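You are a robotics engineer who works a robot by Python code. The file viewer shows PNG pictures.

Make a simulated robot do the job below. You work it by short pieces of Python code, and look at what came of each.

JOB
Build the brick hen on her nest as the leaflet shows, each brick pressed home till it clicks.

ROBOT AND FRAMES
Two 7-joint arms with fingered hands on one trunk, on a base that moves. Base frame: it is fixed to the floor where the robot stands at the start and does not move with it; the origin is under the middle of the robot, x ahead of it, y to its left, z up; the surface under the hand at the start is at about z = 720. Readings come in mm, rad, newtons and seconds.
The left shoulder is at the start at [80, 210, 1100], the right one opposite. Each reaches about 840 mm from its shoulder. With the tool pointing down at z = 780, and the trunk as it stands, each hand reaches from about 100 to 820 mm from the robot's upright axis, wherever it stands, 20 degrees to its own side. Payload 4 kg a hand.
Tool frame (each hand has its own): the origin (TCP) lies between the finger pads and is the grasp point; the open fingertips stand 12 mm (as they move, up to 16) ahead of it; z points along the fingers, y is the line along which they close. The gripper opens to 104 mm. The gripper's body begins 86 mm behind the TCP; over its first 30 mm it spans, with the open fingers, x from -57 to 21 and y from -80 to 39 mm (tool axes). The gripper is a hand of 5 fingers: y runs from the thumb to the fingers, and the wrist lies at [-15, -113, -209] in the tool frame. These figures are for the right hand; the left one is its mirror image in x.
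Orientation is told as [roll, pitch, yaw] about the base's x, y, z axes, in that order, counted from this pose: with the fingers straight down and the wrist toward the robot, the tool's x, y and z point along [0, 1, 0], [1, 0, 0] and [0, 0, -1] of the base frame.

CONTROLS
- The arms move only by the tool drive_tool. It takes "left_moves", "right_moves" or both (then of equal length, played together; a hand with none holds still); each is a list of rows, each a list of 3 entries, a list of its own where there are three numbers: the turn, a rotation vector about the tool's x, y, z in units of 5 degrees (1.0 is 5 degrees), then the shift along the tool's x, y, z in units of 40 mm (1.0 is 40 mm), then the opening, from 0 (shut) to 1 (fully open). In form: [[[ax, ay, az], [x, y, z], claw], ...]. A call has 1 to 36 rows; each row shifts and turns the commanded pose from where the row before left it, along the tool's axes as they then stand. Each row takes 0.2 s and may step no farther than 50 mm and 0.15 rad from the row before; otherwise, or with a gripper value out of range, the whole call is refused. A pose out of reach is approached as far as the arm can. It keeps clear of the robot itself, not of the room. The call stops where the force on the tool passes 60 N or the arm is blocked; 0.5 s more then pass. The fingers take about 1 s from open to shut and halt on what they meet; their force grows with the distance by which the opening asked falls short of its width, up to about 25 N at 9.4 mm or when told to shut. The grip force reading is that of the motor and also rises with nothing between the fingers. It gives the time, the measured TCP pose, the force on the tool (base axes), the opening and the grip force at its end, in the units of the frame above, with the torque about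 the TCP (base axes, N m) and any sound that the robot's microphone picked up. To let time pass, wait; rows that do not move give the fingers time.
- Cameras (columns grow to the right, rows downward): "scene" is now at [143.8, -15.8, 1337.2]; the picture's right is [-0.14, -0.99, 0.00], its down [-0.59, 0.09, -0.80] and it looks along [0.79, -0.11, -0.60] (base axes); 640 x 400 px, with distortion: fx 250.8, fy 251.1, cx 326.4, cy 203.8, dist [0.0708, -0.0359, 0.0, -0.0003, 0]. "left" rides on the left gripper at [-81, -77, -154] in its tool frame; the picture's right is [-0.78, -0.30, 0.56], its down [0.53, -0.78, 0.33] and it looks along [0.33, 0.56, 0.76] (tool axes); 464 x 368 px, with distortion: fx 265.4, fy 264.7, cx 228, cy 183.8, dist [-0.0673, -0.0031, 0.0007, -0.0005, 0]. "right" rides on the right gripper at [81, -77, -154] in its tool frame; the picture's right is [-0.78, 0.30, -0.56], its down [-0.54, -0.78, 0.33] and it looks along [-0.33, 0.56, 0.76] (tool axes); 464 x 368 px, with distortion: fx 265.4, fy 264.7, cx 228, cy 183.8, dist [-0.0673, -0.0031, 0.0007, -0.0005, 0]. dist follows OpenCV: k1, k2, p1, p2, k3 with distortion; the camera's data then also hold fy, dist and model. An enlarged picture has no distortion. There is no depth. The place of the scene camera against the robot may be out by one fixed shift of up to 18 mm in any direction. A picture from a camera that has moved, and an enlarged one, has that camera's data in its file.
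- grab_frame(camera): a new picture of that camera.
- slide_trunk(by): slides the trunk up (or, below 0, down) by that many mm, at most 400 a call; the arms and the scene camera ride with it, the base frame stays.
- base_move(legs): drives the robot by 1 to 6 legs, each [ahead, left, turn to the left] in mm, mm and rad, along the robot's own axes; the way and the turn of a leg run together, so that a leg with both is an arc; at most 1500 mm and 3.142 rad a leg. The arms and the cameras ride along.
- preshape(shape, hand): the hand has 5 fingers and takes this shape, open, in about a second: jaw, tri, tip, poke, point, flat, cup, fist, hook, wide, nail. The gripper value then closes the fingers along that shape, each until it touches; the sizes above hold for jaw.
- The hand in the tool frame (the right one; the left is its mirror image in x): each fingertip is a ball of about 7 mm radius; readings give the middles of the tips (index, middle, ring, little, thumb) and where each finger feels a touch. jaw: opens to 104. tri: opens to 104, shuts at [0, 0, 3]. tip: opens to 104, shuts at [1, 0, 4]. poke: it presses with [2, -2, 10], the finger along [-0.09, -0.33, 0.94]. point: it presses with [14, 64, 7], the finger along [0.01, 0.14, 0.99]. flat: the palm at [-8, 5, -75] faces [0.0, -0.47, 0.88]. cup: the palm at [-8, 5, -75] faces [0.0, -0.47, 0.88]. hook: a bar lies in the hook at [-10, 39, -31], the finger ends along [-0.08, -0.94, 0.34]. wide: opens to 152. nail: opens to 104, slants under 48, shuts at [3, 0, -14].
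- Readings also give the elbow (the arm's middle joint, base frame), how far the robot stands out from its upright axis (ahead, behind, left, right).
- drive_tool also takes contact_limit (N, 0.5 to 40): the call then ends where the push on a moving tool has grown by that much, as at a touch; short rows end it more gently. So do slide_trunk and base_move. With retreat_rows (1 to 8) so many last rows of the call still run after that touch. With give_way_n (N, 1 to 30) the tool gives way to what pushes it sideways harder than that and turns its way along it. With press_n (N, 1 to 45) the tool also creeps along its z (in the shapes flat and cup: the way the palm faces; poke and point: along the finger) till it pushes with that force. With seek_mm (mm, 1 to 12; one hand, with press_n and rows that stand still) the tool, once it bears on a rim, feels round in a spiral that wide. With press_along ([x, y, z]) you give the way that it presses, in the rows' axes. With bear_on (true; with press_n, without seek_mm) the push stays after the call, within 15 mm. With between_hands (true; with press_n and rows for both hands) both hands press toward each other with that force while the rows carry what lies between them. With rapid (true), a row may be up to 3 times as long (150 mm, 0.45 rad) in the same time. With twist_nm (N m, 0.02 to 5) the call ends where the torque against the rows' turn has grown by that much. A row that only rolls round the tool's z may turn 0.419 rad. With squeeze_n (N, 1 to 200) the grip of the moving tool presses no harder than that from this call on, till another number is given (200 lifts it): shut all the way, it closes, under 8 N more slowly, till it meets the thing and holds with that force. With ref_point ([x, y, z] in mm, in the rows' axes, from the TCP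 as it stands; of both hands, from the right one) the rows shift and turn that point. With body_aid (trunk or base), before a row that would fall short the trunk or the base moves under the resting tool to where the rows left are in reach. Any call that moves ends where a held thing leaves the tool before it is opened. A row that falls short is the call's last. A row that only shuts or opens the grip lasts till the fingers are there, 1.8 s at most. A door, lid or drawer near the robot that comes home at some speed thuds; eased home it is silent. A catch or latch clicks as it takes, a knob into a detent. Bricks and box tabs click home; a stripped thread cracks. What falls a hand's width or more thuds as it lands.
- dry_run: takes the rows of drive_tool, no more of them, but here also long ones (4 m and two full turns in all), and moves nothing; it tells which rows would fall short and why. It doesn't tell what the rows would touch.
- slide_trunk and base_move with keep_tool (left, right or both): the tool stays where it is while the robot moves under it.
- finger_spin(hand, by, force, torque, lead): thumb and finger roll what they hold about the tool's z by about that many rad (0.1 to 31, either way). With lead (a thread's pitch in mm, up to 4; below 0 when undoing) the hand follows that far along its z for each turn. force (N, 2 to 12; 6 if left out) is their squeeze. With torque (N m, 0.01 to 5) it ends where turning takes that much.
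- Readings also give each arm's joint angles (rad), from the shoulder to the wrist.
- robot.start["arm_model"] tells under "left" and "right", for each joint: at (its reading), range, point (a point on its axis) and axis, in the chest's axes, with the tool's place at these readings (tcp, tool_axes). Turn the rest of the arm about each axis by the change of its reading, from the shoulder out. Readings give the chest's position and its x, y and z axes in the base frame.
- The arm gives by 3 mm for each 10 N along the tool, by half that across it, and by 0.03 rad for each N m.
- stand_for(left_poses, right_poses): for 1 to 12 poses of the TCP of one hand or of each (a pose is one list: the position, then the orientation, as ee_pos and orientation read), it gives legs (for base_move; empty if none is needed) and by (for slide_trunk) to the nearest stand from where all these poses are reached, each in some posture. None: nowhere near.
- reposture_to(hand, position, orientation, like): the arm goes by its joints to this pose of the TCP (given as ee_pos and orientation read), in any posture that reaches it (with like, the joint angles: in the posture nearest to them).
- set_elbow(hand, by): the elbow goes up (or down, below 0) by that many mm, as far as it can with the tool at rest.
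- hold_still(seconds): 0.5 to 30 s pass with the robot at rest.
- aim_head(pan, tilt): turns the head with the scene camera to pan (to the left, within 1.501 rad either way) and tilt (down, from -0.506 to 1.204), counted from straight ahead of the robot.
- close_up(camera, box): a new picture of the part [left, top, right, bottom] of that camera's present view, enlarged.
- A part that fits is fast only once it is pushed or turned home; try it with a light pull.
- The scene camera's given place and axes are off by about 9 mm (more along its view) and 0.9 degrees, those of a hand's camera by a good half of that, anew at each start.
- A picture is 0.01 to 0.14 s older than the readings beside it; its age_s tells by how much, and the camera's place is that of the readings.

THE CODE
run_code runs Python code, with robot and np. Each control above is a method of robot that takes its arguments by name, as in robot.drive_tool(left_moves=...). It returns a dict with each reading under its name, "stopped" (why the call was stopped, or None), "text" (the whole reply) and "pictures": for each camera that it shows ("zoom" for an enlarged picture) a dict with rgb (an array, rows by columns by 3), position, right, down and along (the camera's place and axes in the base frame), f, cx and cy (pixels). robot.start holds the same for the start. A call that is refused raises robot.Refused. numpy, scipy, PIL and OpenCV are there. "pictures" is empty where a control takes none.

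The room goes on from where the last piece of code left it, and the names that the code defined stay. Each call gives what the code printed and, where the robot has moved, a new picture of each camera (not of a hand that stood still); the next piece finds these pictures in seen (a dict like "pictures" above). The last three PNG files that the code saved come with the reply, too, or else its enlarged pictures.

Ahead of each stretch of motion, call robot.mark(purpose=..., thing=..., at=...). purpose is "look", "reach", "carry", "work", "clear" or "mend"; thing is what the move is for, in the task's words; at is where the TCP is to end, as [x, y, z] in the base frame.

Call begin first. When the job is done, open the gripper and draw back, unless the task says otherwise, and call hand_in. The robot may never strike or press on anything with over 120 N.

Request:
begin()

```text
The code runs in /workdir/runs/start0.
t: 0.0
left_ee_pos: [495.9, 172.2, 922.8]
left_orientation: [-0.002, 0.004, 0.001]
left_ft_force: [0.7, 0.0, -0.9]
left_moment: [-0.02, 0.02, -0.02]
left_width: 103.6
left_gripper_force: 0.1
left_shape: jaw
left_fingertips: [[-6.3, 57.8, 3.4], [10.5, 59.9, 4.2], [28.4, 60.5, -0.1], [43.1, 57.1, -18.0], [-0.1, -59.6, 2.3]]
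left_joint angles: [-0.056, 0.703, -0.023, 1.953, -0.035, -2.011, 0.052]
left_elbow: [257.5, 201.4, 859.1]
right_ee_pos: [441.6, -144.0, 890.9]
right_orientation: [0.001, 0.003, 0.001]
right_ft_force: [0.2, -0.7, 0.1]
right_moment: [-0.05, -0.02, 0.02]
right_width: 103.6
right_gripper_force: 0.1
right_shape: jaw
right_fingertips: [[5.6, 58.4, 2.8], [-11.7, 59.4, 3.7], [-28.7, 58.1, 0.6], [-42.7, 57.2, -18.9], [-0.4, -58.9, 1.8]]
right_joint angles: [-0.215, 0.504, 0.009, 2.149, -0.141, -2.011, 0.103]
right_elbow: [202.9, -180.8, 827.7]
trunk travel left (down, up): [-475.0, 365.0]
robot x, y, heading: [-4.3, -0.3, -0.003]
stands out: [572.0, 270.0, 278.0, 287.0]
chest position: [2.2, 0.3, 1100.1]
chest axes: [[1.0, 0.0, -0.0024], [0.0, 1.0, -0.0001], [0.0024, 0.0001, 1.0]]
head pan, tilt: [-0.143, 0.642]
at 0 s; pictures: scene, right, left
```

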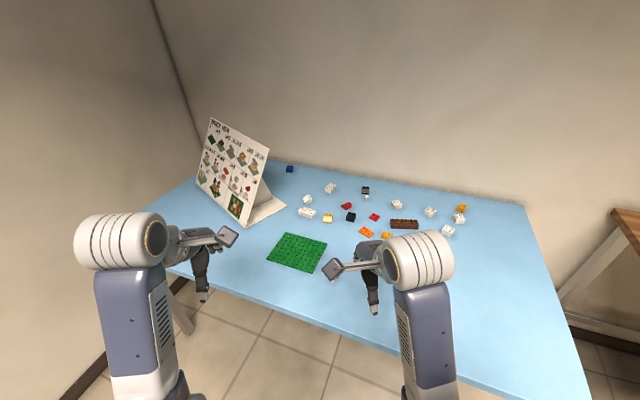

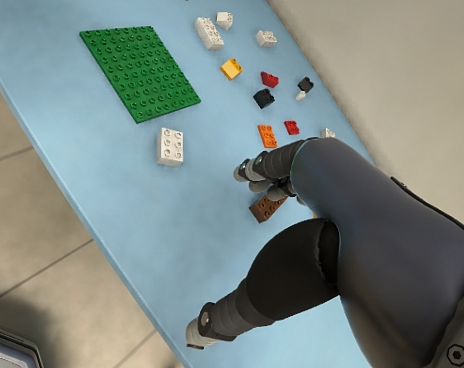

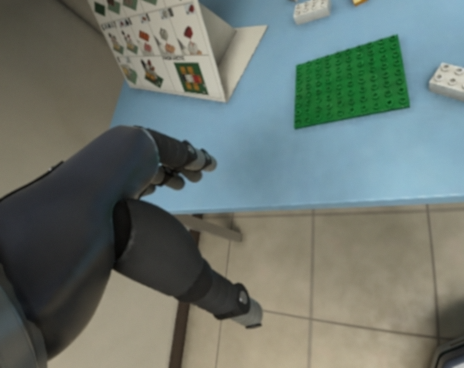

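```python
print(robot.start.keys())
for k,v in robot.start['pictures'].items():
    print(k,{a:(b if a!='rgb' else b.shape) for a,b in v.items()})
r=robot.close_up(camera='scene',box=[185,110,295,230]); print(r['text'])
r=robot.close_up(camera='scene',box=[260,155,480,280]); print(r['text'])
r=robot.close_up(camera='left',box=[80,0,260,120]); print(r['text'])
print(r['pictures']['zoom']['rgb'].shape)
```

```text
dict_keys(['stopped', 'text', 't', 'left_ee_pos', 'left_orientation', 'left_ft_force', 'left_moment', 'left_width', 'left_gripper_force', 'left_shape', 'left_fingertips', 'left_joint angles', 'left_elbow', 'right_ee_pos', 'right_orientation', 'right_ft_force', 'right_moment', 'right_width', 'right_gripper_force', 'right_shape', 'right_fingertips', 'right_joint angles', 'right_elbow', 'trunk travel left (down, up)', 'robot x, y, heading', 'stands out', 'chest position', 'chest axes', 'head pan, tilt', 'pictures', 'arm_model'])
scene {'position': array([ 143.8,  -15.8, 1337.2]), 'right': array([-1.422e-01, -9.898e-01,  4.000e-04]), 'down': array([-0.5948,  0.0851, -0.7994]), 'along': array([ 0.7912, -0.114 , -0.6008]), 'f': 250.8, 'cx': 326.4, 'cy': 203.8, 'fy': 251.1, 'dist': array([ 0.0708, -0.0359,  0.    , -0.0003,  0.    ]), 'model': 'radial', 'age_s': 0.046, 'rgb': (400, 640, 3)}
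right {'position': array([ 365.8,  -61.9, 1044.8]), 'right': array([ 0.2965, -0.7767,  0.5557]), 'down': array([-0.7771, -0.5345, -0.3323]), 'along': array([ 0.5551, -0.3333, -0.7621]), 'f': 265.4, 'cx': 228.0, 'cy': 183.8, 'fy': 264.7, 'dist': array([-0.0673, -0.0031,  0.0007, -0.0005,  0.    ]), 'model': 'radial', 'age_s': 0.051, 'rgb': (368, 464, 3)}
left {'position': array([ 419.8,   91.7, 1076.7]), 'right': array([-0.2966, -0.7768, -0.5555]), 'down': array([-0.7778,  0.534 , -0.3314]), 'along': array([ 0.5541,  0.3339, -0.7626]), 'f': 265.4, 'cx': 228.0, 'cy': 183.8, 'fy': 264.7, 'dist': array([-0.0673, -0.0031,  0.0007, -0.0005,  0.    ]), 'model': 'radial', 'age_s': 0.034, 'rgb': (368, 464, 3)}
3.34 times; it has an f, cx and cy of its own
2.96 times; it has an f, cx and cy of its own
2.43 times; it has an f, cx and cy of its own
(374, 464, 3)
at 0 s; pictures: 002_zoom.png, 003_zoom.png, 004_zoom.png
```

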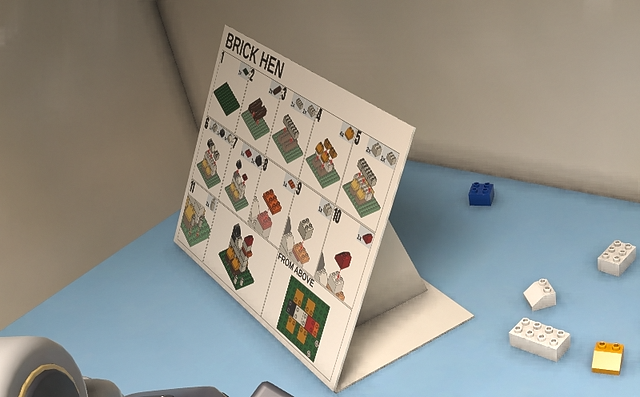

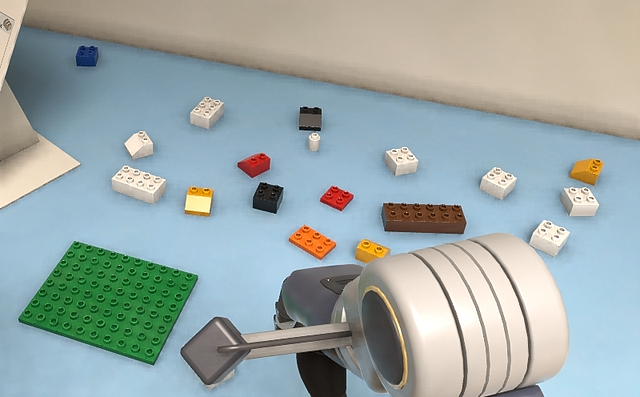

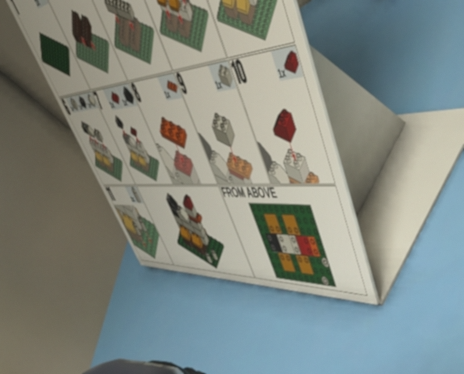

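```python
from PIL import Image
import cv2
Z=[]
for box in ([190,112,280,170],[190,145,280,200],[190,175,280,230]):
    r=robot.close_up(camera='scene',box=box); print(r['text']); Z.append(r['pictures']['zoom'])
print({a:(b if a!='rgb' else b.shape) for a,b in Z[0].items()})
```

```text
6.89 times; it has an f, cx and cy of its own
7.27 times; it has an f, cx and cy of its own
7.24 times; it has an f, cx and cy of its own
{'position': array([ 143.8,  -15.8, 1337.2]), 'right': array([-1.422e-01, -9.898e-01,  4.000e-04]), 'down': array([-0.5948,  0.0851, -0.7994]), 'along': array([ 0.7912, -0.114 , -0.6008]), 'f': 1729.0, 'cx': 939.4, 'cy': 625.3, 'age_s': 0.046, 'rgb': (397, 640, 3)}
at 0 s; pictures: 005_zoom.png, 006_zoom.png, 007_zoom.png
```

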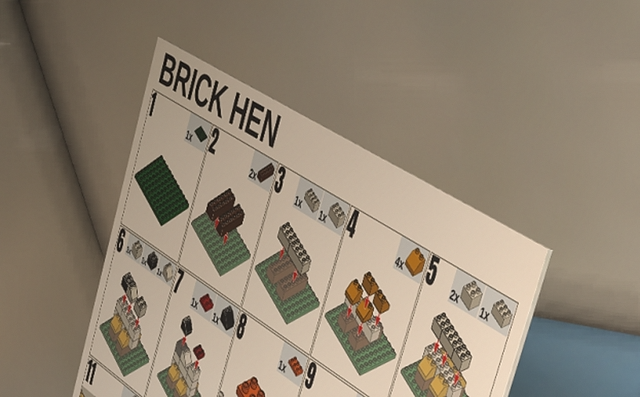

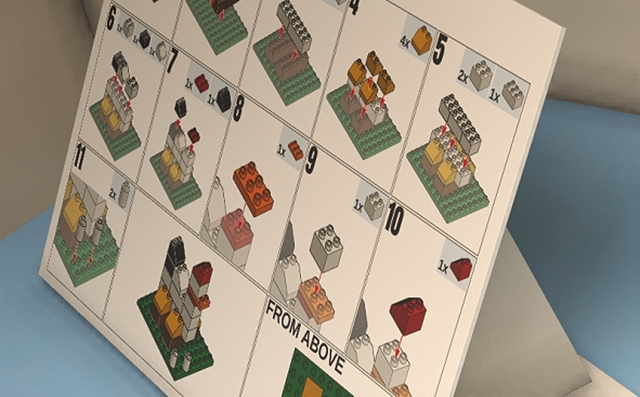

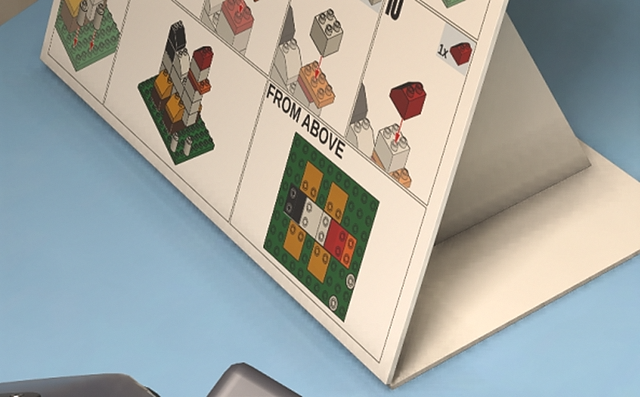

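```python
def ray(p,u,v):
    if 'dist' in p and p.get('dist') is not None:
        K=np.array([[p['f'],0,p['cx']],[0,p.get('fy',p['f']),p['cy']],[0,0,1.]])
        x,y=cv2.undistortPoints(np.array([[[u,v]]],float),K,np.array(p['dist'],float))[0,0]
    else:
        x=(u-p['cx'])/p['f']; y=(v-p['cy'])/p['f']
    d=np.array(p['along'])+x*np.array(p['right'])+y*np.array(p['down'])
    return d/np.linalg.norm(d)
def hit(p,u,v,z):
    d=ray(p,u,v); o=np.array(p['position']); return o+d*(z-o[2])/d[2]
def proj(p,P):
    P=np.atleast_2d(np.array(P,float))-np.array(p['position'])
    x=P@np.array(p['right']);y=P@np.array(p['down']);z=P@np.array(p['along'])
    x=x/z;y=y/z
    if p.get('dist') is not None:
        k1,k2,p1,p2,k3=p['dist']; r2=x*x+y*y; k=1+k1*r2+k2*r2*r2+k3*r2**3
        x,y=x*k+2*p1*x*y+p2*(r2+2*x*x), y*k+p1*(r2+2*y*y)+2*p2*x*y
    return np.stack([p['cx']+p['f']*x,p['cy']+p.get('fy',p['f'])*y],-1)
BL=hit(Z[2],40,60,721); BR=hit(Z[2],388,385,721)
print(BL,BR,np.linalg.norm(BR-BL))
ex=(BR-BL)/np.linalg.norm(BR-BL)
o=np.array(Z[0]['position'])
def onperp(d,B): return o+d*((B-o)@ex)/(d@ex)
TL=onperp(ray(Z[0],158,37),BL); TR=onperp(ray(Z[0],549,249),BR)
print(TL,TR,np.linalg.norm(TL-BL),np.linalg.norm(TR-BR))
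```

```text
[1192.88478901  429.26126273  721.        ] [850.7011779 177.2789486 721.       ] 424.95259776991855
[1279.9063131   311.08892409  983.88131236] [937.10466474  59.94588401 981.73956804] 301.07147267749576 298.693376099512
at 0 s; pictures: none, as the robot has not moved
```

```python
ey=((BL-TL)+(BR-TR))/2; H=np.linalg.norm(ey); ey/=H; W=np.linalg.norm(BR-BL)
def rect_leaf(pics,x0,y0,x1,y1,s):
    xs=np.arange(x0,x1,1/s); ys=np.arange(y0,y1,1/s)
    X,Y=np.meshgrid(xs,ys)
    P=TL+X[...,None]*ex+Y[...,None]*ey
    acc=np.zeros(X.shape+(3,));w=np.zeros(X.shape)
    for p in pics:
        uv=proj(p,P.reshape(-1,3)).reshape(X.shape+(2,)).astype(np.float32)
        im=cv2.remap(p['rgb'],uv[...,0],uv[...,1],cv2.INTER_CUBIC)
        h,ww=p['rgb'].shape[:2]
        m=(uv[...,0]>2)&(uv[...,0]<ww-3)&(uv[...,1]>2)&(uv[...,1]<h-3)
        acc+=im*m[...,None]; w+=m
    return (acc/np.maximum(w,1)[...,None]).astype(np.uint8)
im=rect_leaf(Z,0,0,425,300,3.5)
Image.fromarray(im).save('leaf.png')
```

```text
at 0 s; pictures: leaf.png
```

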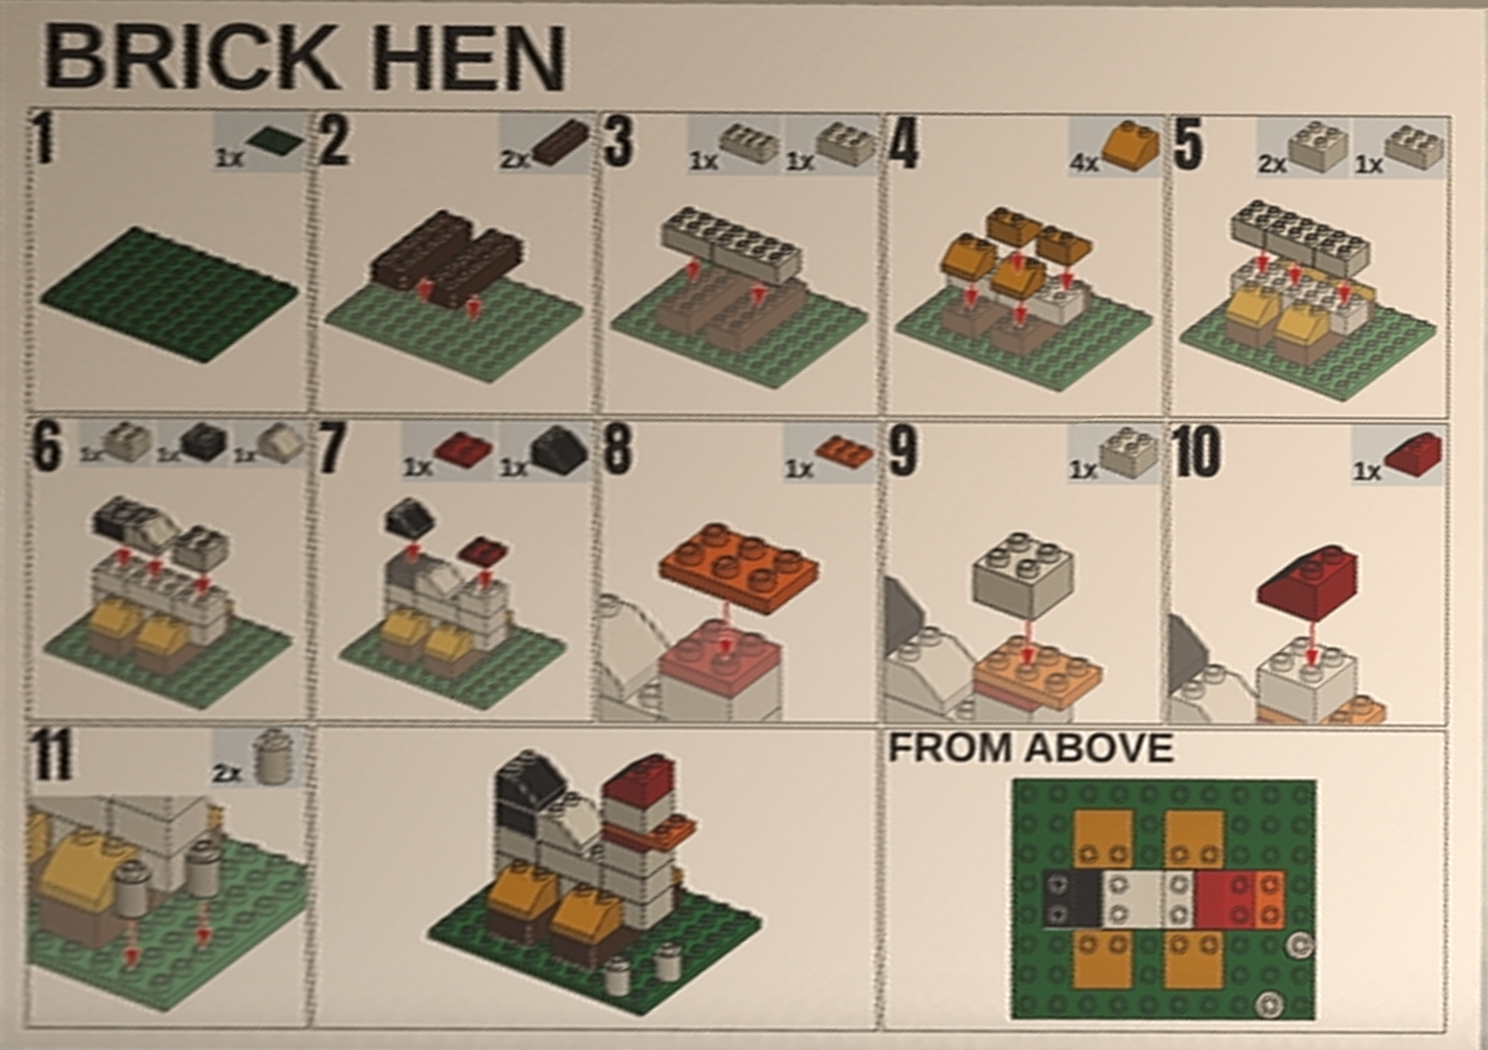

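```python
Z2=[]
for box in ([205,125,265,165],[225,135,285,175],[195,140,255,180]):
    r=robot.close_up(camera='scene',box=box); Z2.append(r['pictures']['zoom'])
Image.fromarray(rect_leaf(Z2,88,30,252,120,9)).save('a.png')
Image.fromarray(rect_leaf(Z2,250,30,416,120,9)).save('b.png')
Image.fromarray(rect_leaf(Z2,6,118,172,208,9)).save('c.png')
```

```text
at 0 s; pictures: a.png, b.png, c.png
```

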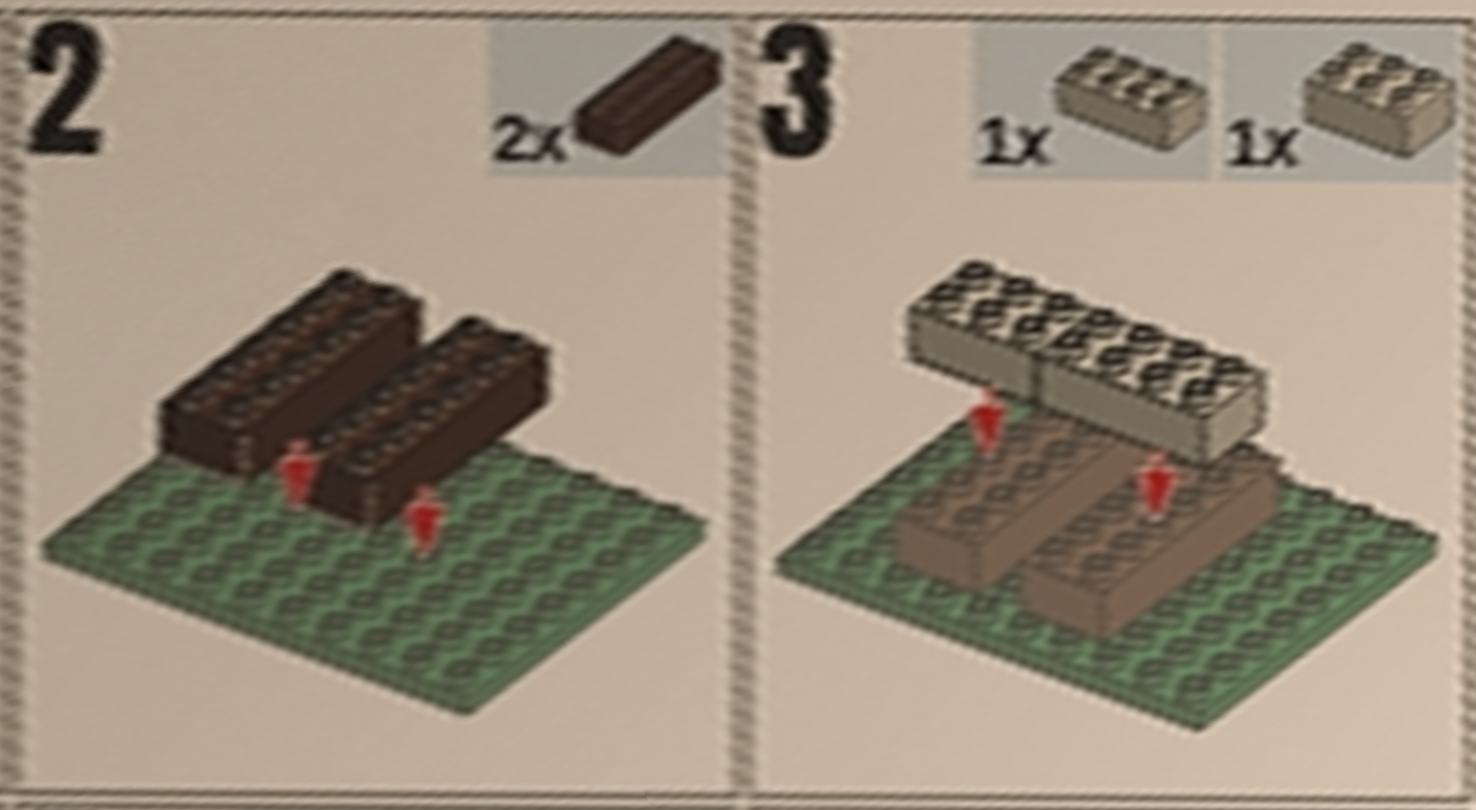

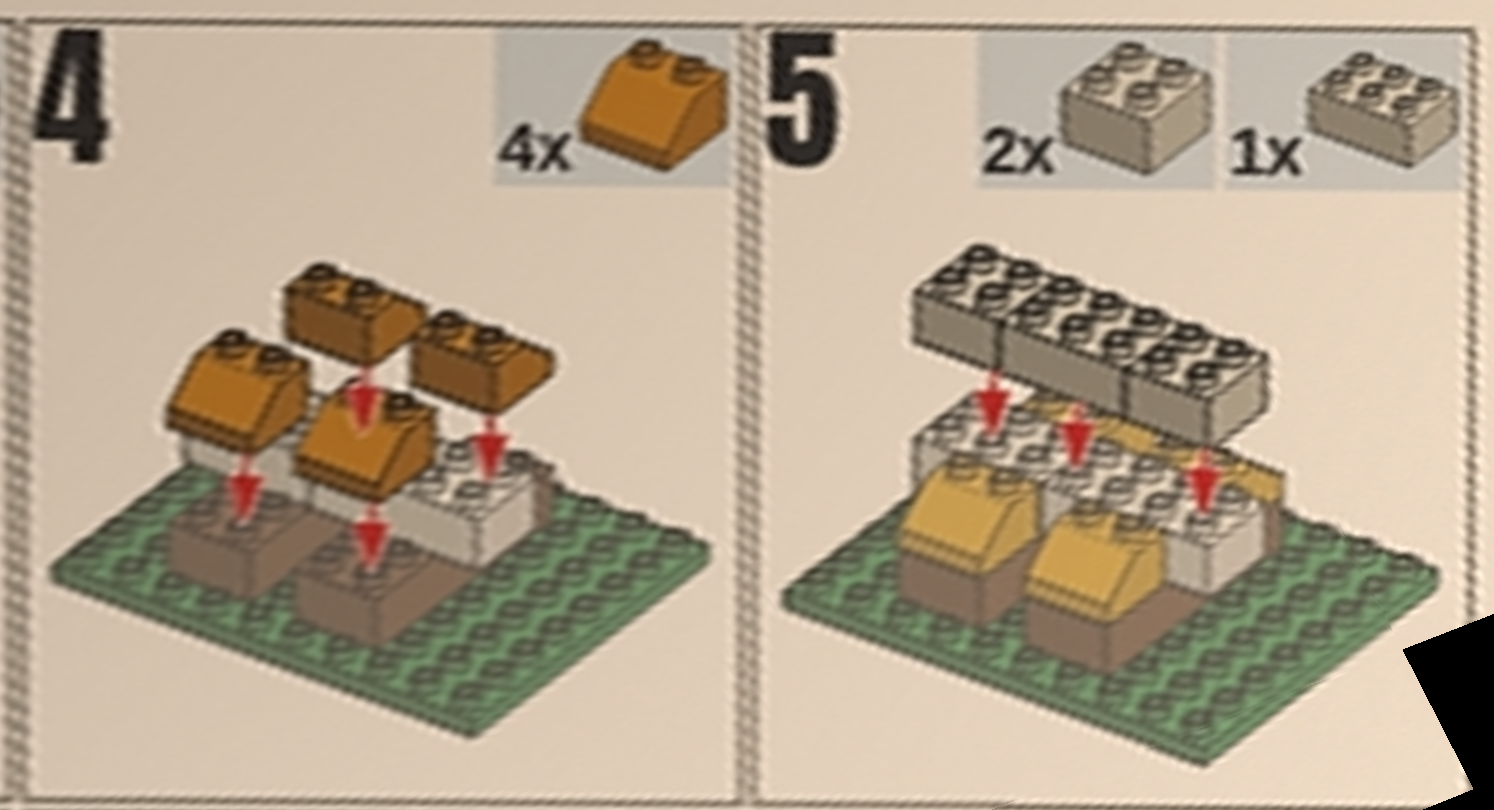

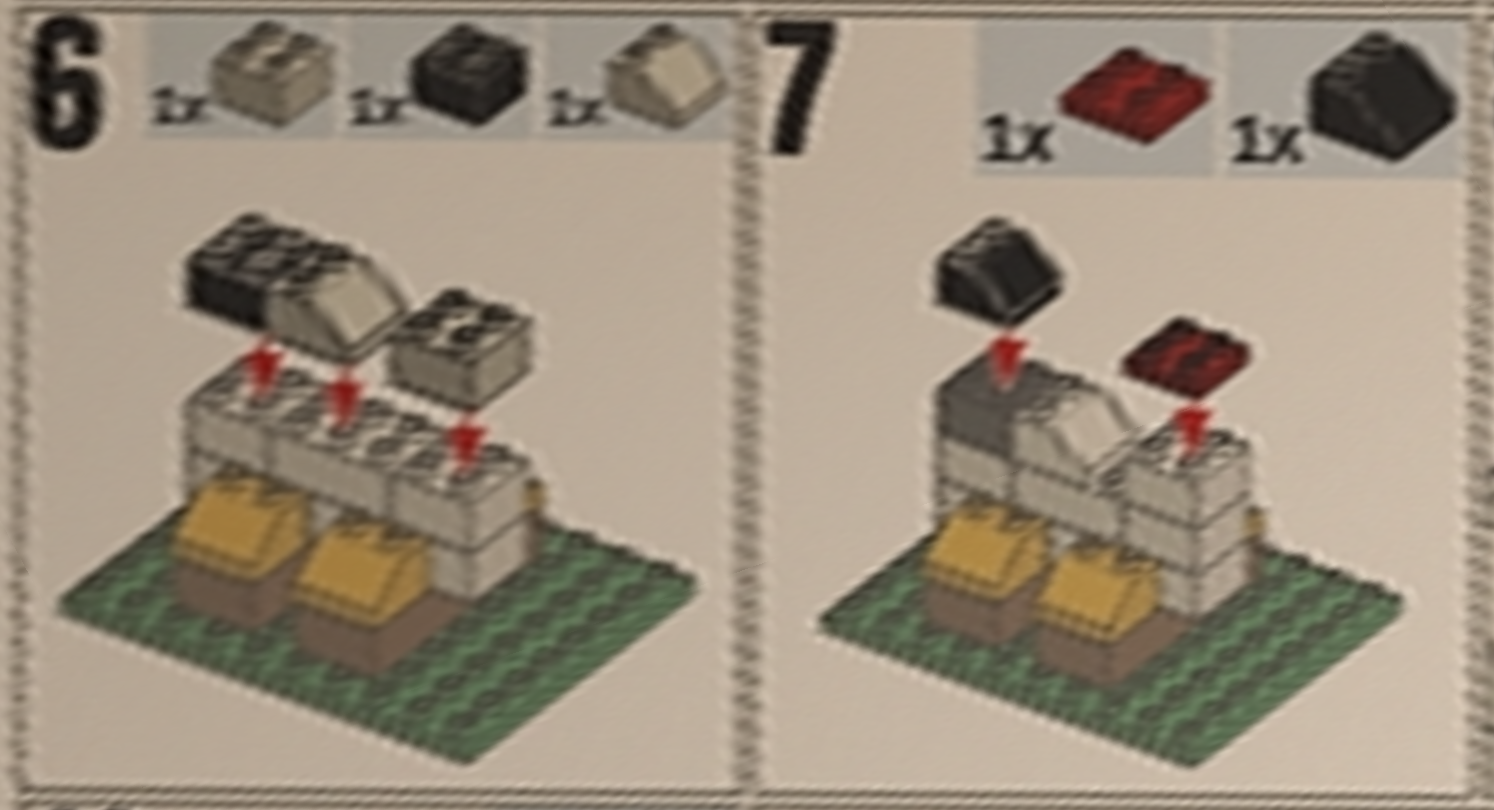

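```python
def topdown(pics,z,x0,x1,y0,y1,s,grid=50):
    # up = +x, left = +y
    xs=np.arange(x1,x0,-1/s); ys=np.arange(y1,y0,-1/s)
    Y,X=np.meshgrid(ys,xs)
    P=np.stack([X,Y,np.full_like(X,z)],-1)
    out=np.zeros(X.shape+(3,),np.uint8)
    for p in pics:
        uv=proj(p,P.reshape(-1,3)).reshape(X.shape+(2,)).astype(np.float32)
        im=cv2.remap(p['rgb'],uv[...,0],uv[...,1],cv2.INTER_CUBIC)
        h,ww=p['rgb'].shape[:2]
        m=(uv[...,0]>1)&(uv[...,0]<ww-2)&(uv[...,1]>1)&(uv[...,1]<h-2)&((P-p['position'])@p['along']>0)
        out[m]=im[m]
    if grid:
        for x in np.arange(np.ceil(x0/grid)*grid,x1,grid):
            r_=int((x1-x)*s); cv2.line(out,(0,r_),(12,r_),(255,0,255),1); cv2.putText(out,str(int(x)),(14,r_+4),0,0.45,(255,0,255),1)
        for y in np.arange(np.ceil(y0/grid)*grid,y1,grid):
            c_=int((y1-y)*s); cv2.line(out,(c_,0),(c_,12),(255,0,255),1); cv2.putText(out,str(int(y)),(c_-14,26),0,0.45,(255,0,255),1)
    return out
S0=robot.start['pictures']['scene']
T=[]
for box in ([255,215,361,281],[275,160,381,226],[340,185,446,251],[385,190,491,256]):
    T.append(robot.close_up(camera='scene',box=box)['pictures']['zoom'])
Image.fromarray(topdown([S0]+T,720,200,1400,-800,600,1.0,100)).save('a.png')
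Image.fromarray(topdown([robot.start['pictures']['right']],720,350,1100,-600,200,1.5,50)).save('b.png')
Image.fromarray(np.vstack([np.hstack([T[0]['rgb'][:390],T[1]['rgb'][:390]]),np.hstack([T[2]['rgb'][:390],T[3]['rgb'][:390]])])).save('c.png')
```

```text
at 0 s; pictures: a.png, b.png, c.png
```

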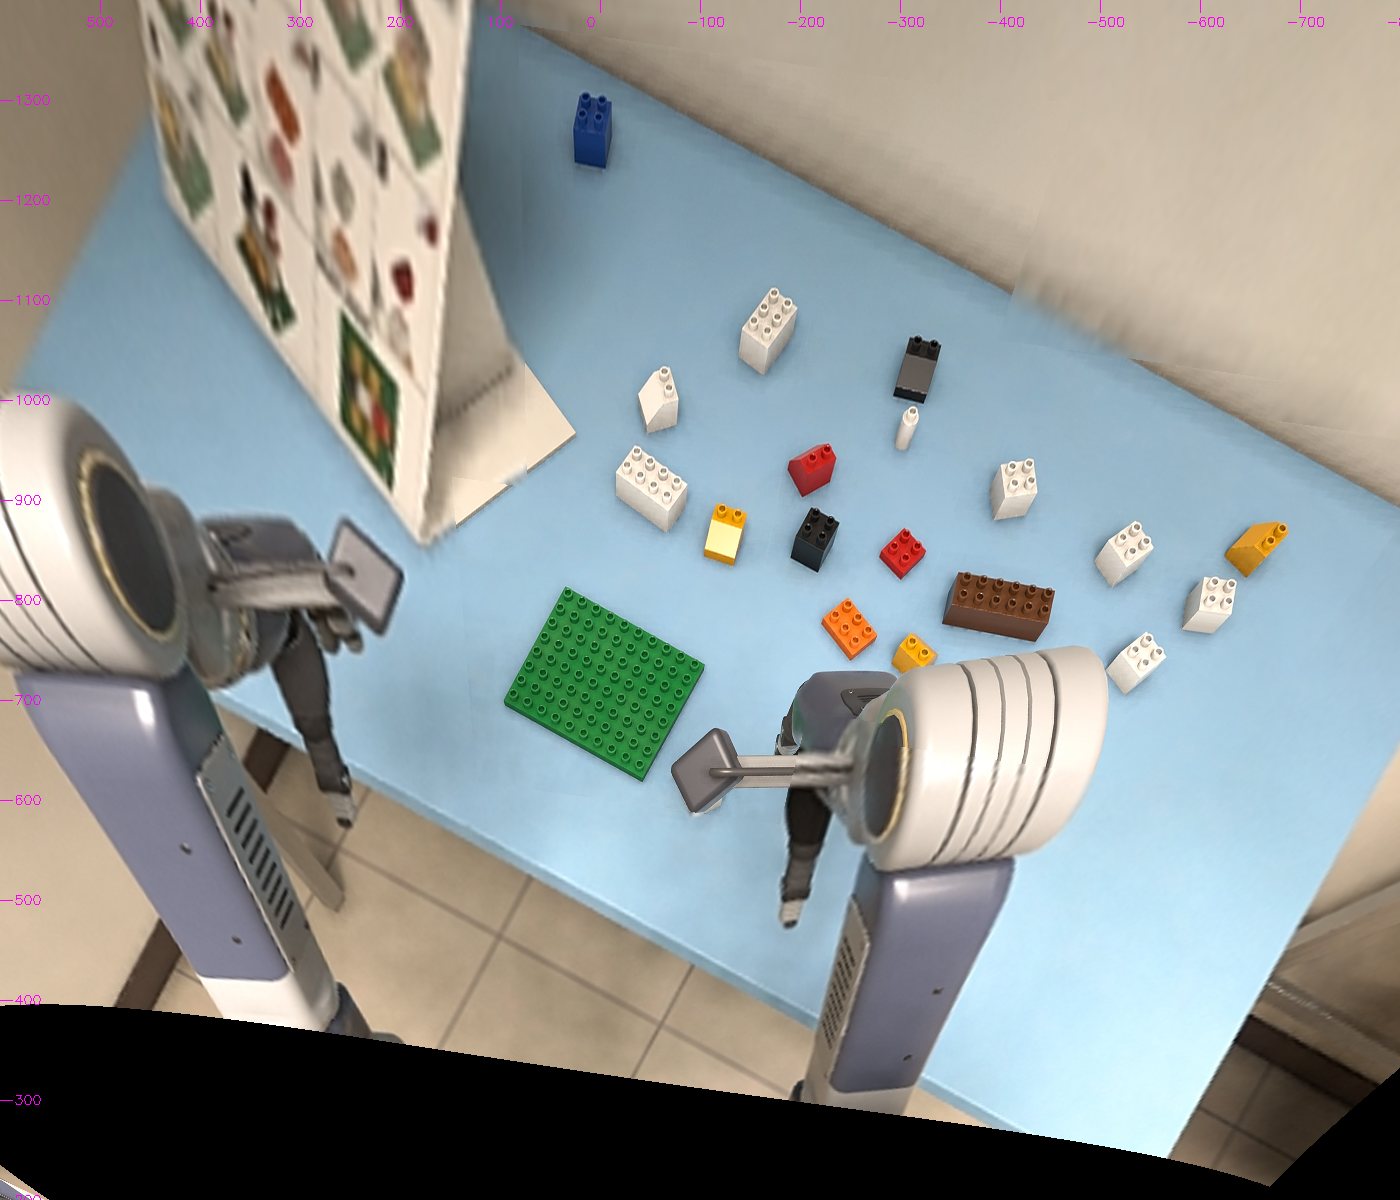

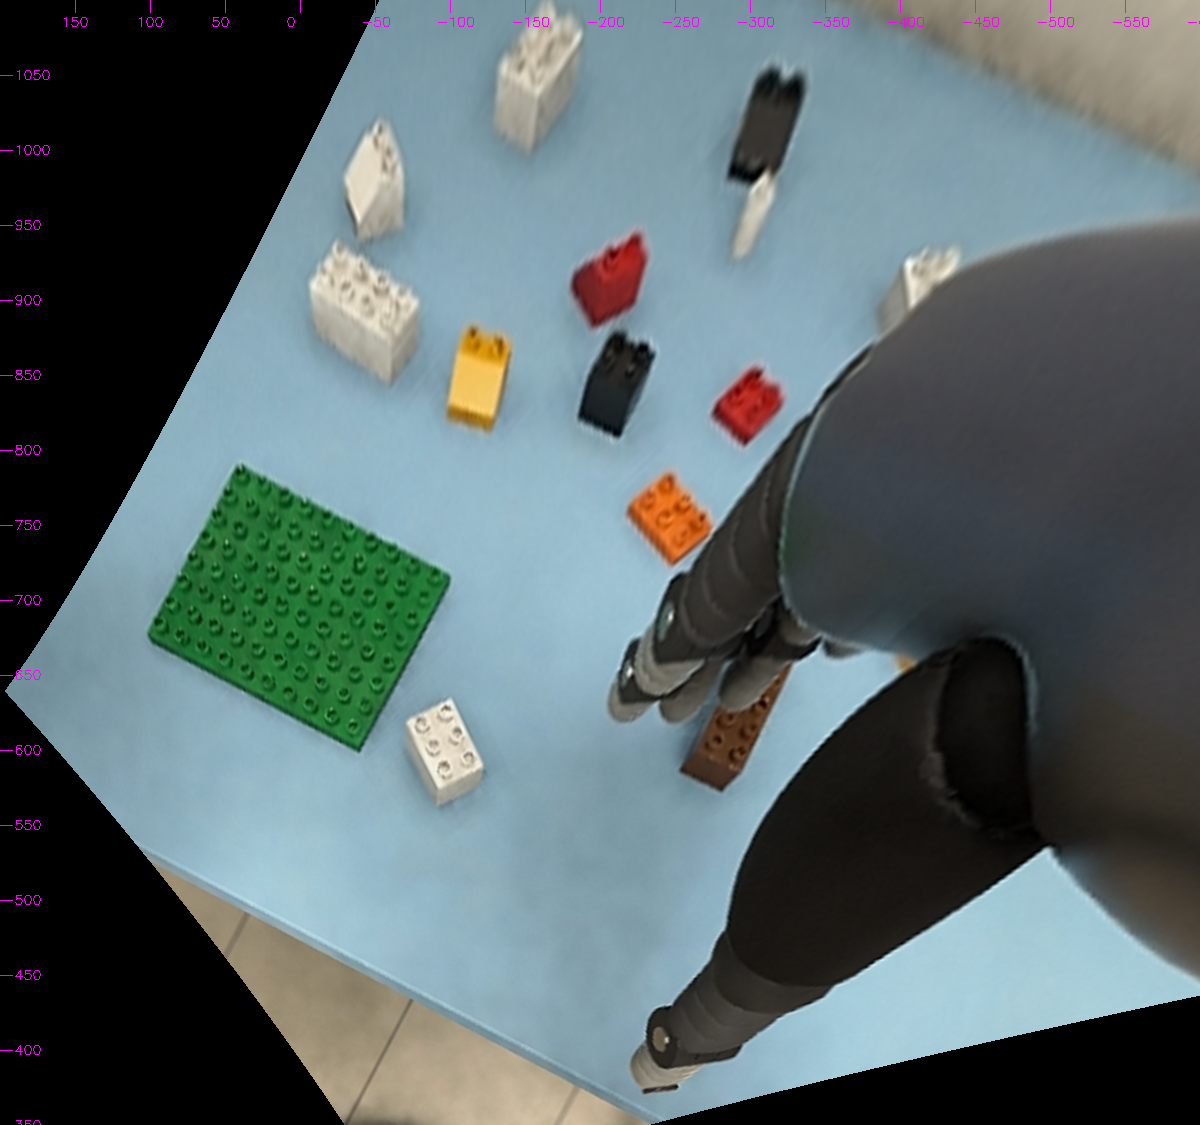

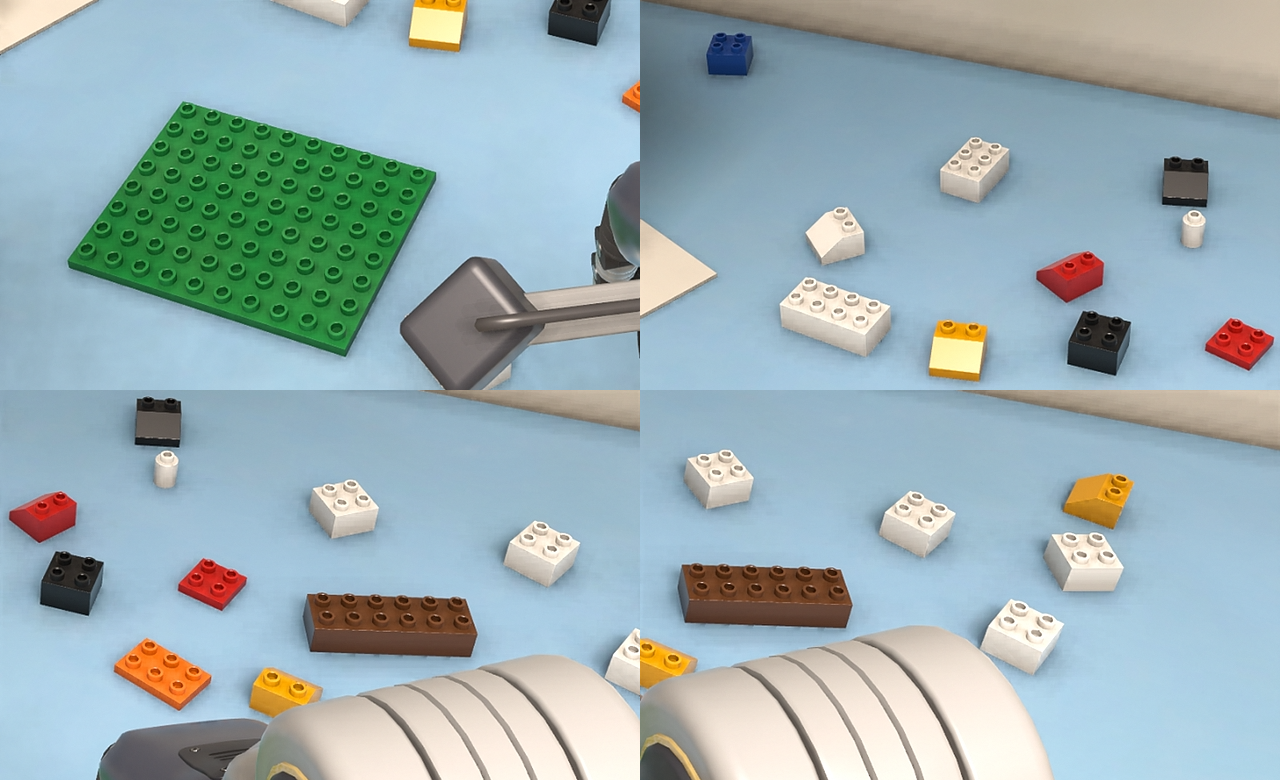

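```python
import pprint
pprint.pprint(robot.start['arm_model'],width=170)
print([m for m in dir(robot) if not m.startswith('_')])
r=robot.close_up(camera='right',box=[170,120,400,360])
r=robot.close_up(camera='scene',box=[320,230,460,330])
```

```text
{'left': {'at': [-0.05515, 0.70302, -0.02286, 1.95372, -0.03526, -2.01097, 0.05184],
          'axis': [[-0.0024, -0.0001, 1.0],
                   [-0.0551, -0.9985, -0.0002],
                   [-0.6474, 0.0356, 0.7613],
                   [-0.0725, -0.9973, -0.0151],
                   [-0.4619, 0.047, -0.8857],
                   [-0.0414, -0.9986, -0.0314],
                   [-0.6048, 0.0, 0.7964]],
          'point': [[77.2, 209.9, 70.3],
                    [77.3, 209.9, 0.3],
                    [135.6, 206.7, -68.2],
                    [256.4, 200.5, -241.1],
                    [283.0, 197.2, -146.7],
                    [377.3, 187.6, 33.9],
                    [419.6, 187.6, -21.8]],
          'range': [[-1.8675, 1.8675], [-1.15192, 2.16421], [-2.56563, 2.56563], [0.03491, 2.56563], [-2.86234, 2.86234], [-2.00713, 2.00713], [-3.00197, 3.00197]],
          'slides': [False, False, False, False, False, False, False],
          'tcp': [491.5, 172.6, -174.9],
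          'tool_axes': [[0.0001, 1.0, 0.0001], [1.0, -0.0001, 0.0037], [0.0037, 0.0001, -1.0]]},
 'right': {'at': [-0.2145, 0.50475, 0.00925, 2.14763, -0.14067, -2.01132, 0.10228],
           'axis': [[0.0024, 0.0001, -1.0],
                    [0.2129, -0.9771, 0.0004],
                    [0.4746, 0.103, -0.8741],
                    [0.2049, -0.9788, -0.0041],
                    [0.4587, 0.0923, 0.8838],
                    [0.0817, -0.9948, 0.0615],
                    [0.6048, 0.0004, -0.7964]],
           'point': [[77.2, -210.1, 70.3],
                     [77.3, -210.1, 0.3],
                     [120.1, -200.8, -78.4],
                     [202.6, -182.7, -271.7],
                     [229.3, -177.5, -177.5],
                     [322.9, -158.7, 2.8],
                     [365.2, -158.7, -52.9]],
           'range': [[-1.8675, 1.8675], [-1.15192, 2.16421], [-2.56563, 2.56563], [0.03491, 2.56563], [-2.86234, 2.86234], [-2.00713, 2.00713], [-3.00197, 3.00197]],
           'slides': [False, False, False, False, False, False, False],
           'tcp': [437.2, -143.6, -206.0],
           'tool_axes': [[-0.0003, 1.0, 0.0002], [1.0, 0.0003, 0.0037], [0.0037, 0.0003, -1.0]]}}
['Refused', 'start']
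at 0 s; pictures: 015_zoom.png, 016_zoom.png
```

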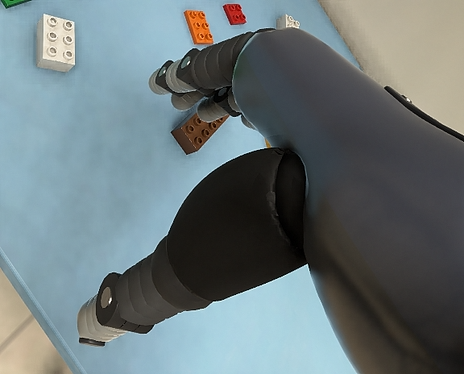

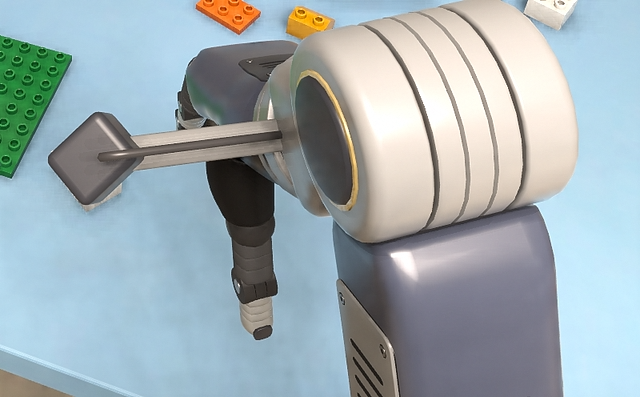

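```python
R0=robot.start['pictures']['right'];L0=robot.start['pictures']['left']
for z in (100,200,300,400): print(z,hit(R0,35,345,z).round(),hit(L0,440,348,z).round())
r=robot.close_up(camera='right',box=[0,270,130,368])
r=robot.close_up(camera='left',box=[340,270,464,368])
r=robot.close_up(camera='scene',box=[100,230,360,400])
h=-0.489
for poses in ([[1000,-305,735,0,0,h]],[[1000,-305,735,0,0,h],[695,0,740,0,0,h],[825,-635,735,0,0,h],[1035,-158,735,0,0,h]]):
    try:
        r=robot.stand_for(right_poses=poses); print(r['text'])
    except Exception as e: print(e)
```

```text
100 [ 241. -112.  100.] [265. 102. 100.]
200 [ 255. -107.  200.] [281. 101. 200.]
300 [ 268. -102.  300.] [297. 100. 300.]
400 [281. -96. 400.] [313.  99. 400.]
legs: [[375.0, 0.0, 0.0]]
by: 0.0
legs: [[450.0, 0.0, 0.0]]
by: 0.0
at 0 s; pictures: scene, 017_zoom.png, 018_zoom.png, 019_zoom.png
```

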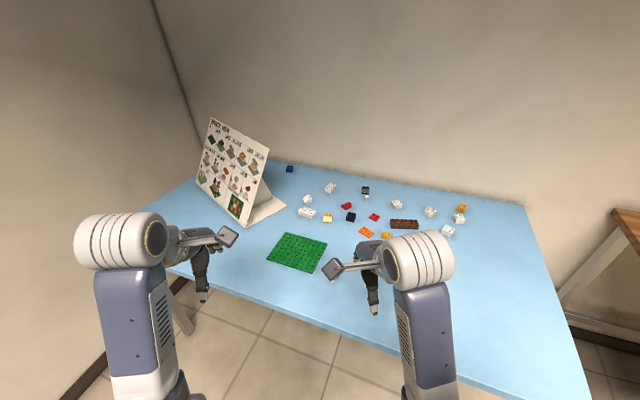

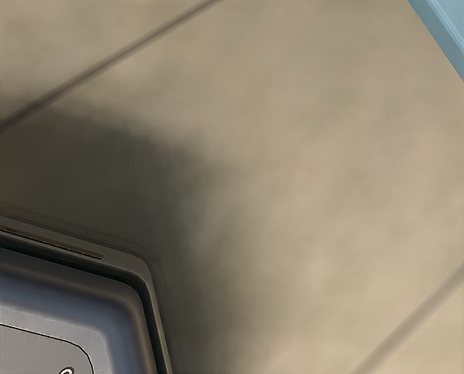

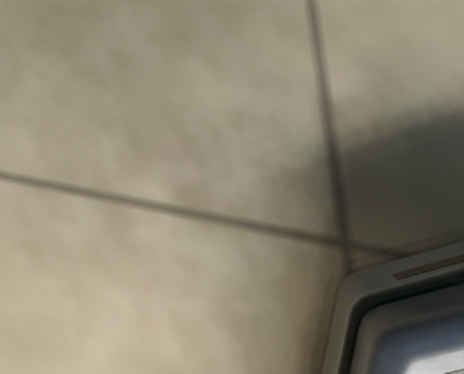

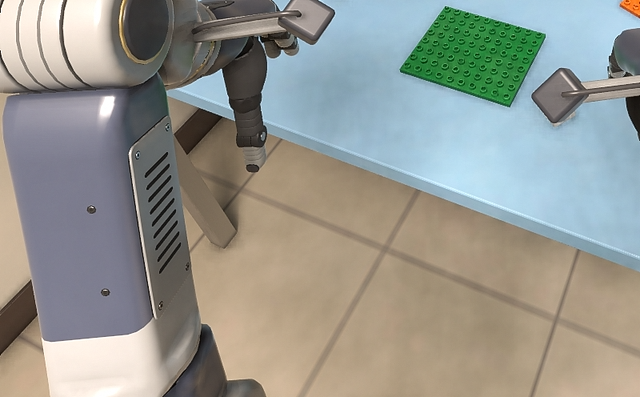

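```python
from scipy.spatial.transform import Rotation as Rot, Slerp
from scipy.optimize import least_squares
RT0=np.array([[0,1,0],[1,0,0],[0,0,-1.]]).T
def o2R(o): return Rot.from_euler('xyz',o).as_matrix()@RT0
def R2o(R): return Rot.from_matrix(R@RT0.T).as_euler('xyz')
def Rz(a): return Rot.from_euler('z',a).as_matrix()
def yawR(deg): return o2R([0,0,np.radians(deg)])
ST=dict(robot.start)
def upd(r):
    for k,v in r.items():
        if k not in('pictures',): ST[k]=v
    return r
def pose(hand): return np.array(ST[hand+'_ee_pos'],float),o2R(ST[hand+'_orientation'])
def rows_from(p,R,seq):
    rows=[]
    for (p2,R2,g) in seq:
        rv=Rot.from_matrix(R.T@R2).as_rotvec(); t=R.T@(np.array(p2)-p)
        rows.append([list(map(float,np.degrees(rv)/5)),list(map(float,t/40)),float(g)])
        p,R=np.array(p2,float),R2
    return rows
p,R=pose('right')
seq=[(np.array([450,-144,760.]),yawR(0),1)]+[(np.array([450,-144,760.]),yawR(a),1) for a in range(15,196,15)]
r=robot.dry_run(right_moves=rows_from(p,R,seq)); print(r['text']); print([k for k in r])
seq=[(np.array([450,-144,760.]),yawR(0),1)]+[(np.array([450,-144,760.]),yawR(-a),1) for a in range(15,196,15)]
r=robot.dry_run(right_moves=rows_from(p,R,seq)); print(r['text'])
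```

```text
every row is in reach
right fingertips at the last pose, as now bent (base frame): [[395.0, -164.0, 758.0], [389.0, -148.0, 757.0], [385.0, -132.0, 761.0], [383.0, -117.0, 780.0], [506.0, -128.0, 760.0]]
['stopped', 'text', 'every row is in reach', 'right fingertips at the last pose, as now bent (base frame)', 'pictures']
every row is in reach
right fingertips at the last pose, as now bent (base frame): [[392.0, -134.0, 758.0], [395.0, -118.0, 757.0], [400.0, -101.0, 761.0], [405.0, -87.0, 780.0], [506.0, -159.0, 760.0]]
at 0 s; pictures: scene
```

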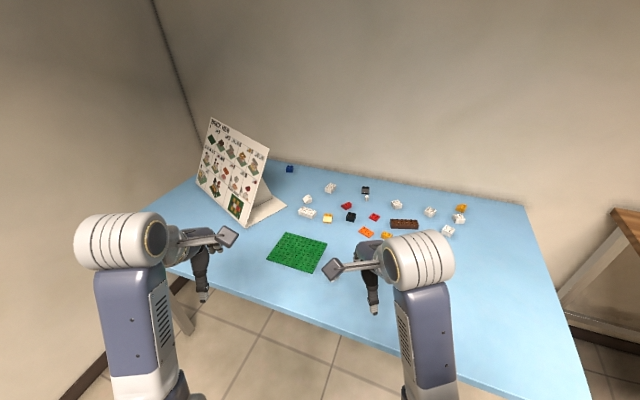

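```python
robot.mark(purpose='look',thing='table edge and bricks',at=[441.6,-144.0,890.9])
r=upd(robot.aim_head(pan=-0.3,tilt=1.05)); print(r['text'])
```

```text
t: 1.3
left_ee_pos: [495.9, 172.5, 923.2]
left_orientation: [-0.002, 0.004, 0.001]
left_ft_force: [-0.2, 0.0, 0.0]
left_moment: [-0.02, -0.02, 0.02]
left_width: 103.6
left_gripper_force: 0.1
left_shape: jaw
left_fingertips: [[-6.3, 57.8, 3.4], [10.5, 59.9, 4.2], [28.4, 60.5, -0.1], [43.1, 57.1, -18.0], [-0.1, -59.6, 2.3]]
left_joint angles: [-0.054, 0.705, -0.023, 1.953, -0.035, -2.012, 0.051]
left_elbow: [258.5, 199.6, 858.9]
right_ee_pos: [441.5, -143.7, 891.4]
right_orientation: [0.001, 0.003, 0.001]
right_ft_force: [0.0, -0.2, 0.6]
right_moment: [0.0, 0.03, 0.0]
right_width: 103.6
right_gripper_force: 0.1
right_shape: jaw
right_fingertips: [[5.6, 58.4, 2.8], [-11.7, 59.4, 3.7], [-28.7, 58.1, 0.6], [-42.7, 57.2, -18.9], [-0.4, -58.9, 1.8]]
right_joint angles: [-0.215, 0.508, 0.009, 2.147, -0.141, -2.014, 0.103]
right_elbow: [203.2, -183.9, 824.7]
trunk travel left (down, up): [-475.0, 365.0]
robot x, y, heading: [-4.3, -0.3, -0.003]
stands out: [572.0, 270.0, 278.0, 287.0]
chest position: [2.1, 0.3, 1100.1]
chest axes: [[1.0, 0.0, -0.0024], [0.0, 1.0, -0.0001], [0.0024, 0.0001, 1.0]]
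head pan, tilt: [-0.3, 1.051]
at 1 s; pictures: scene
```

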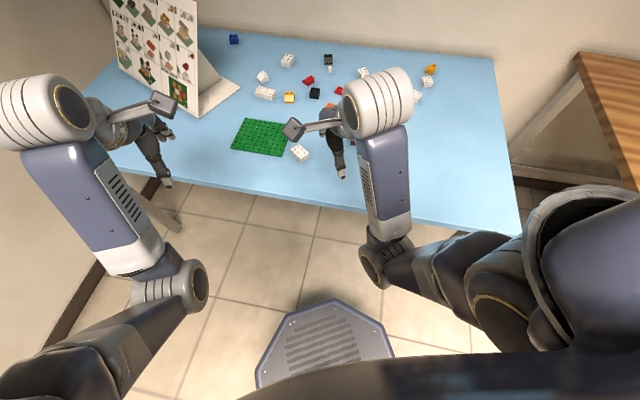

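```python
S1=seen['scene']; print(S1['position'])
for (u,v) in ((335,299),(285,314),(383,324),(256,370),(395,357)):
    print((u,v),[hit(S1,u,v,z).round()[:2] for z in (200,300,720)])
for (u,v) in ((250,392),(300,373),(350,362),(400,357),(500,353)):
    print((u,v),[hit(S1,u,v,z).round()[:2] for z in (720,1000,1100,1150,1200)])
r=robot.close_up(camera='scene',box=[220,270,430,400])
AM=robot.start['arm_model']
def fk(hand,q):
    m=AM[hand]; Rr=np.eye(3); t=np.zeros(3); pts=[]
    for i in range(7):
        a=np.array(m['axis'][i]); a=a/np.linalg.norm(a); c=np.array(m['point'][i])
        pts.append(Rr@c+t)
        Ri=Rot.from_rotvec(a*(q[i]-m['at'][i])).as_matrix()
        t=Rr@(c-Ri@c)+t; Rr=Rr@Ri
    return Rr@np.array(m['tcp'])+t, Rr@np.array(m['tool_axes']).T, np.array(pts)
print(fk('right',ST['right_joint angles']))
```

```text
[ 111.1  -24.1 1297.2]
(335, 299) [array([ 267., -110.]), array([ 253., -103.]), array([193., -69.])]
(285, 314) [array([274.,  97.]), array([259.,  86.]), array([197.,  40.])]
(383, 324) [array([ 126., -261.]), array([ 125., -240.]), array([ 119., -149.])]
(256, 370) [array([127., 234.]), array([126., 211.]), array([120., 112.])]
(395, 357) [array([  15., -259.]), array([  24., -238.]), array([  61., -148.])]
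(250, 392) [array([ 90., 127.]), array([100.,  54.]), array([104.,  28.]), array([106.,  14.]), array([108.,   1.])]
(300, 373) [array([90., 34.]), array([100.,   6.]), array([104.,  -4.]), array([106.,  -9.]), array([108., -14.])]
(350, 362) [array([ 78., -62.]), array([ 94., -44.]), array([100., -37.]), array([103., -34.]), array([106., -30.])]
(400, 357) [array([  58., -157.]), array([ 84., -93.]), array([ 93., -69.]), array([ 97., -58.]), array([102., -46.])]
(500, 353) [array([   9., -344.]), array([  59., -189.]), array([  76., -133.]), array([  85., -106.]), array([ 94., -78.])]
(array([ 437.31702293, -143.31812511, -205.2592849 ]), array([[ 7.80369036e-06,  1.00000023e+00,  3.64896970e-03],
       [ 9.99999814e-01, -9.64837490e-06,  8.07212066e-04],
       [ 7.08350457e-04,  3.64887310e-03, -9.99999907e-01]]), array([[ 7.72000000e+01, -2.10100000e+02,  7.03000000e+01],
       [ 7.73000035e+01, -2.10100034e+02,  3.00000005e-01],
       [ 1.20344998e+02, -2.00724145e+02, -7.82572478e+01],
       [ 2.03450268e+02, -1.82453971e+02, -2.71281766e+02],
       [ 2.29902955e+02, -1.77276542e+02, -1.77010776e+02],
       [ 3.23023039e+02, -1.58489089e+02,  3.53886098e+00],
       [ 3.65320206e+02, -1.58473792e+02, -5.21632887e+01]]))
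at 1 s; pictures: 028_zoom.png
```

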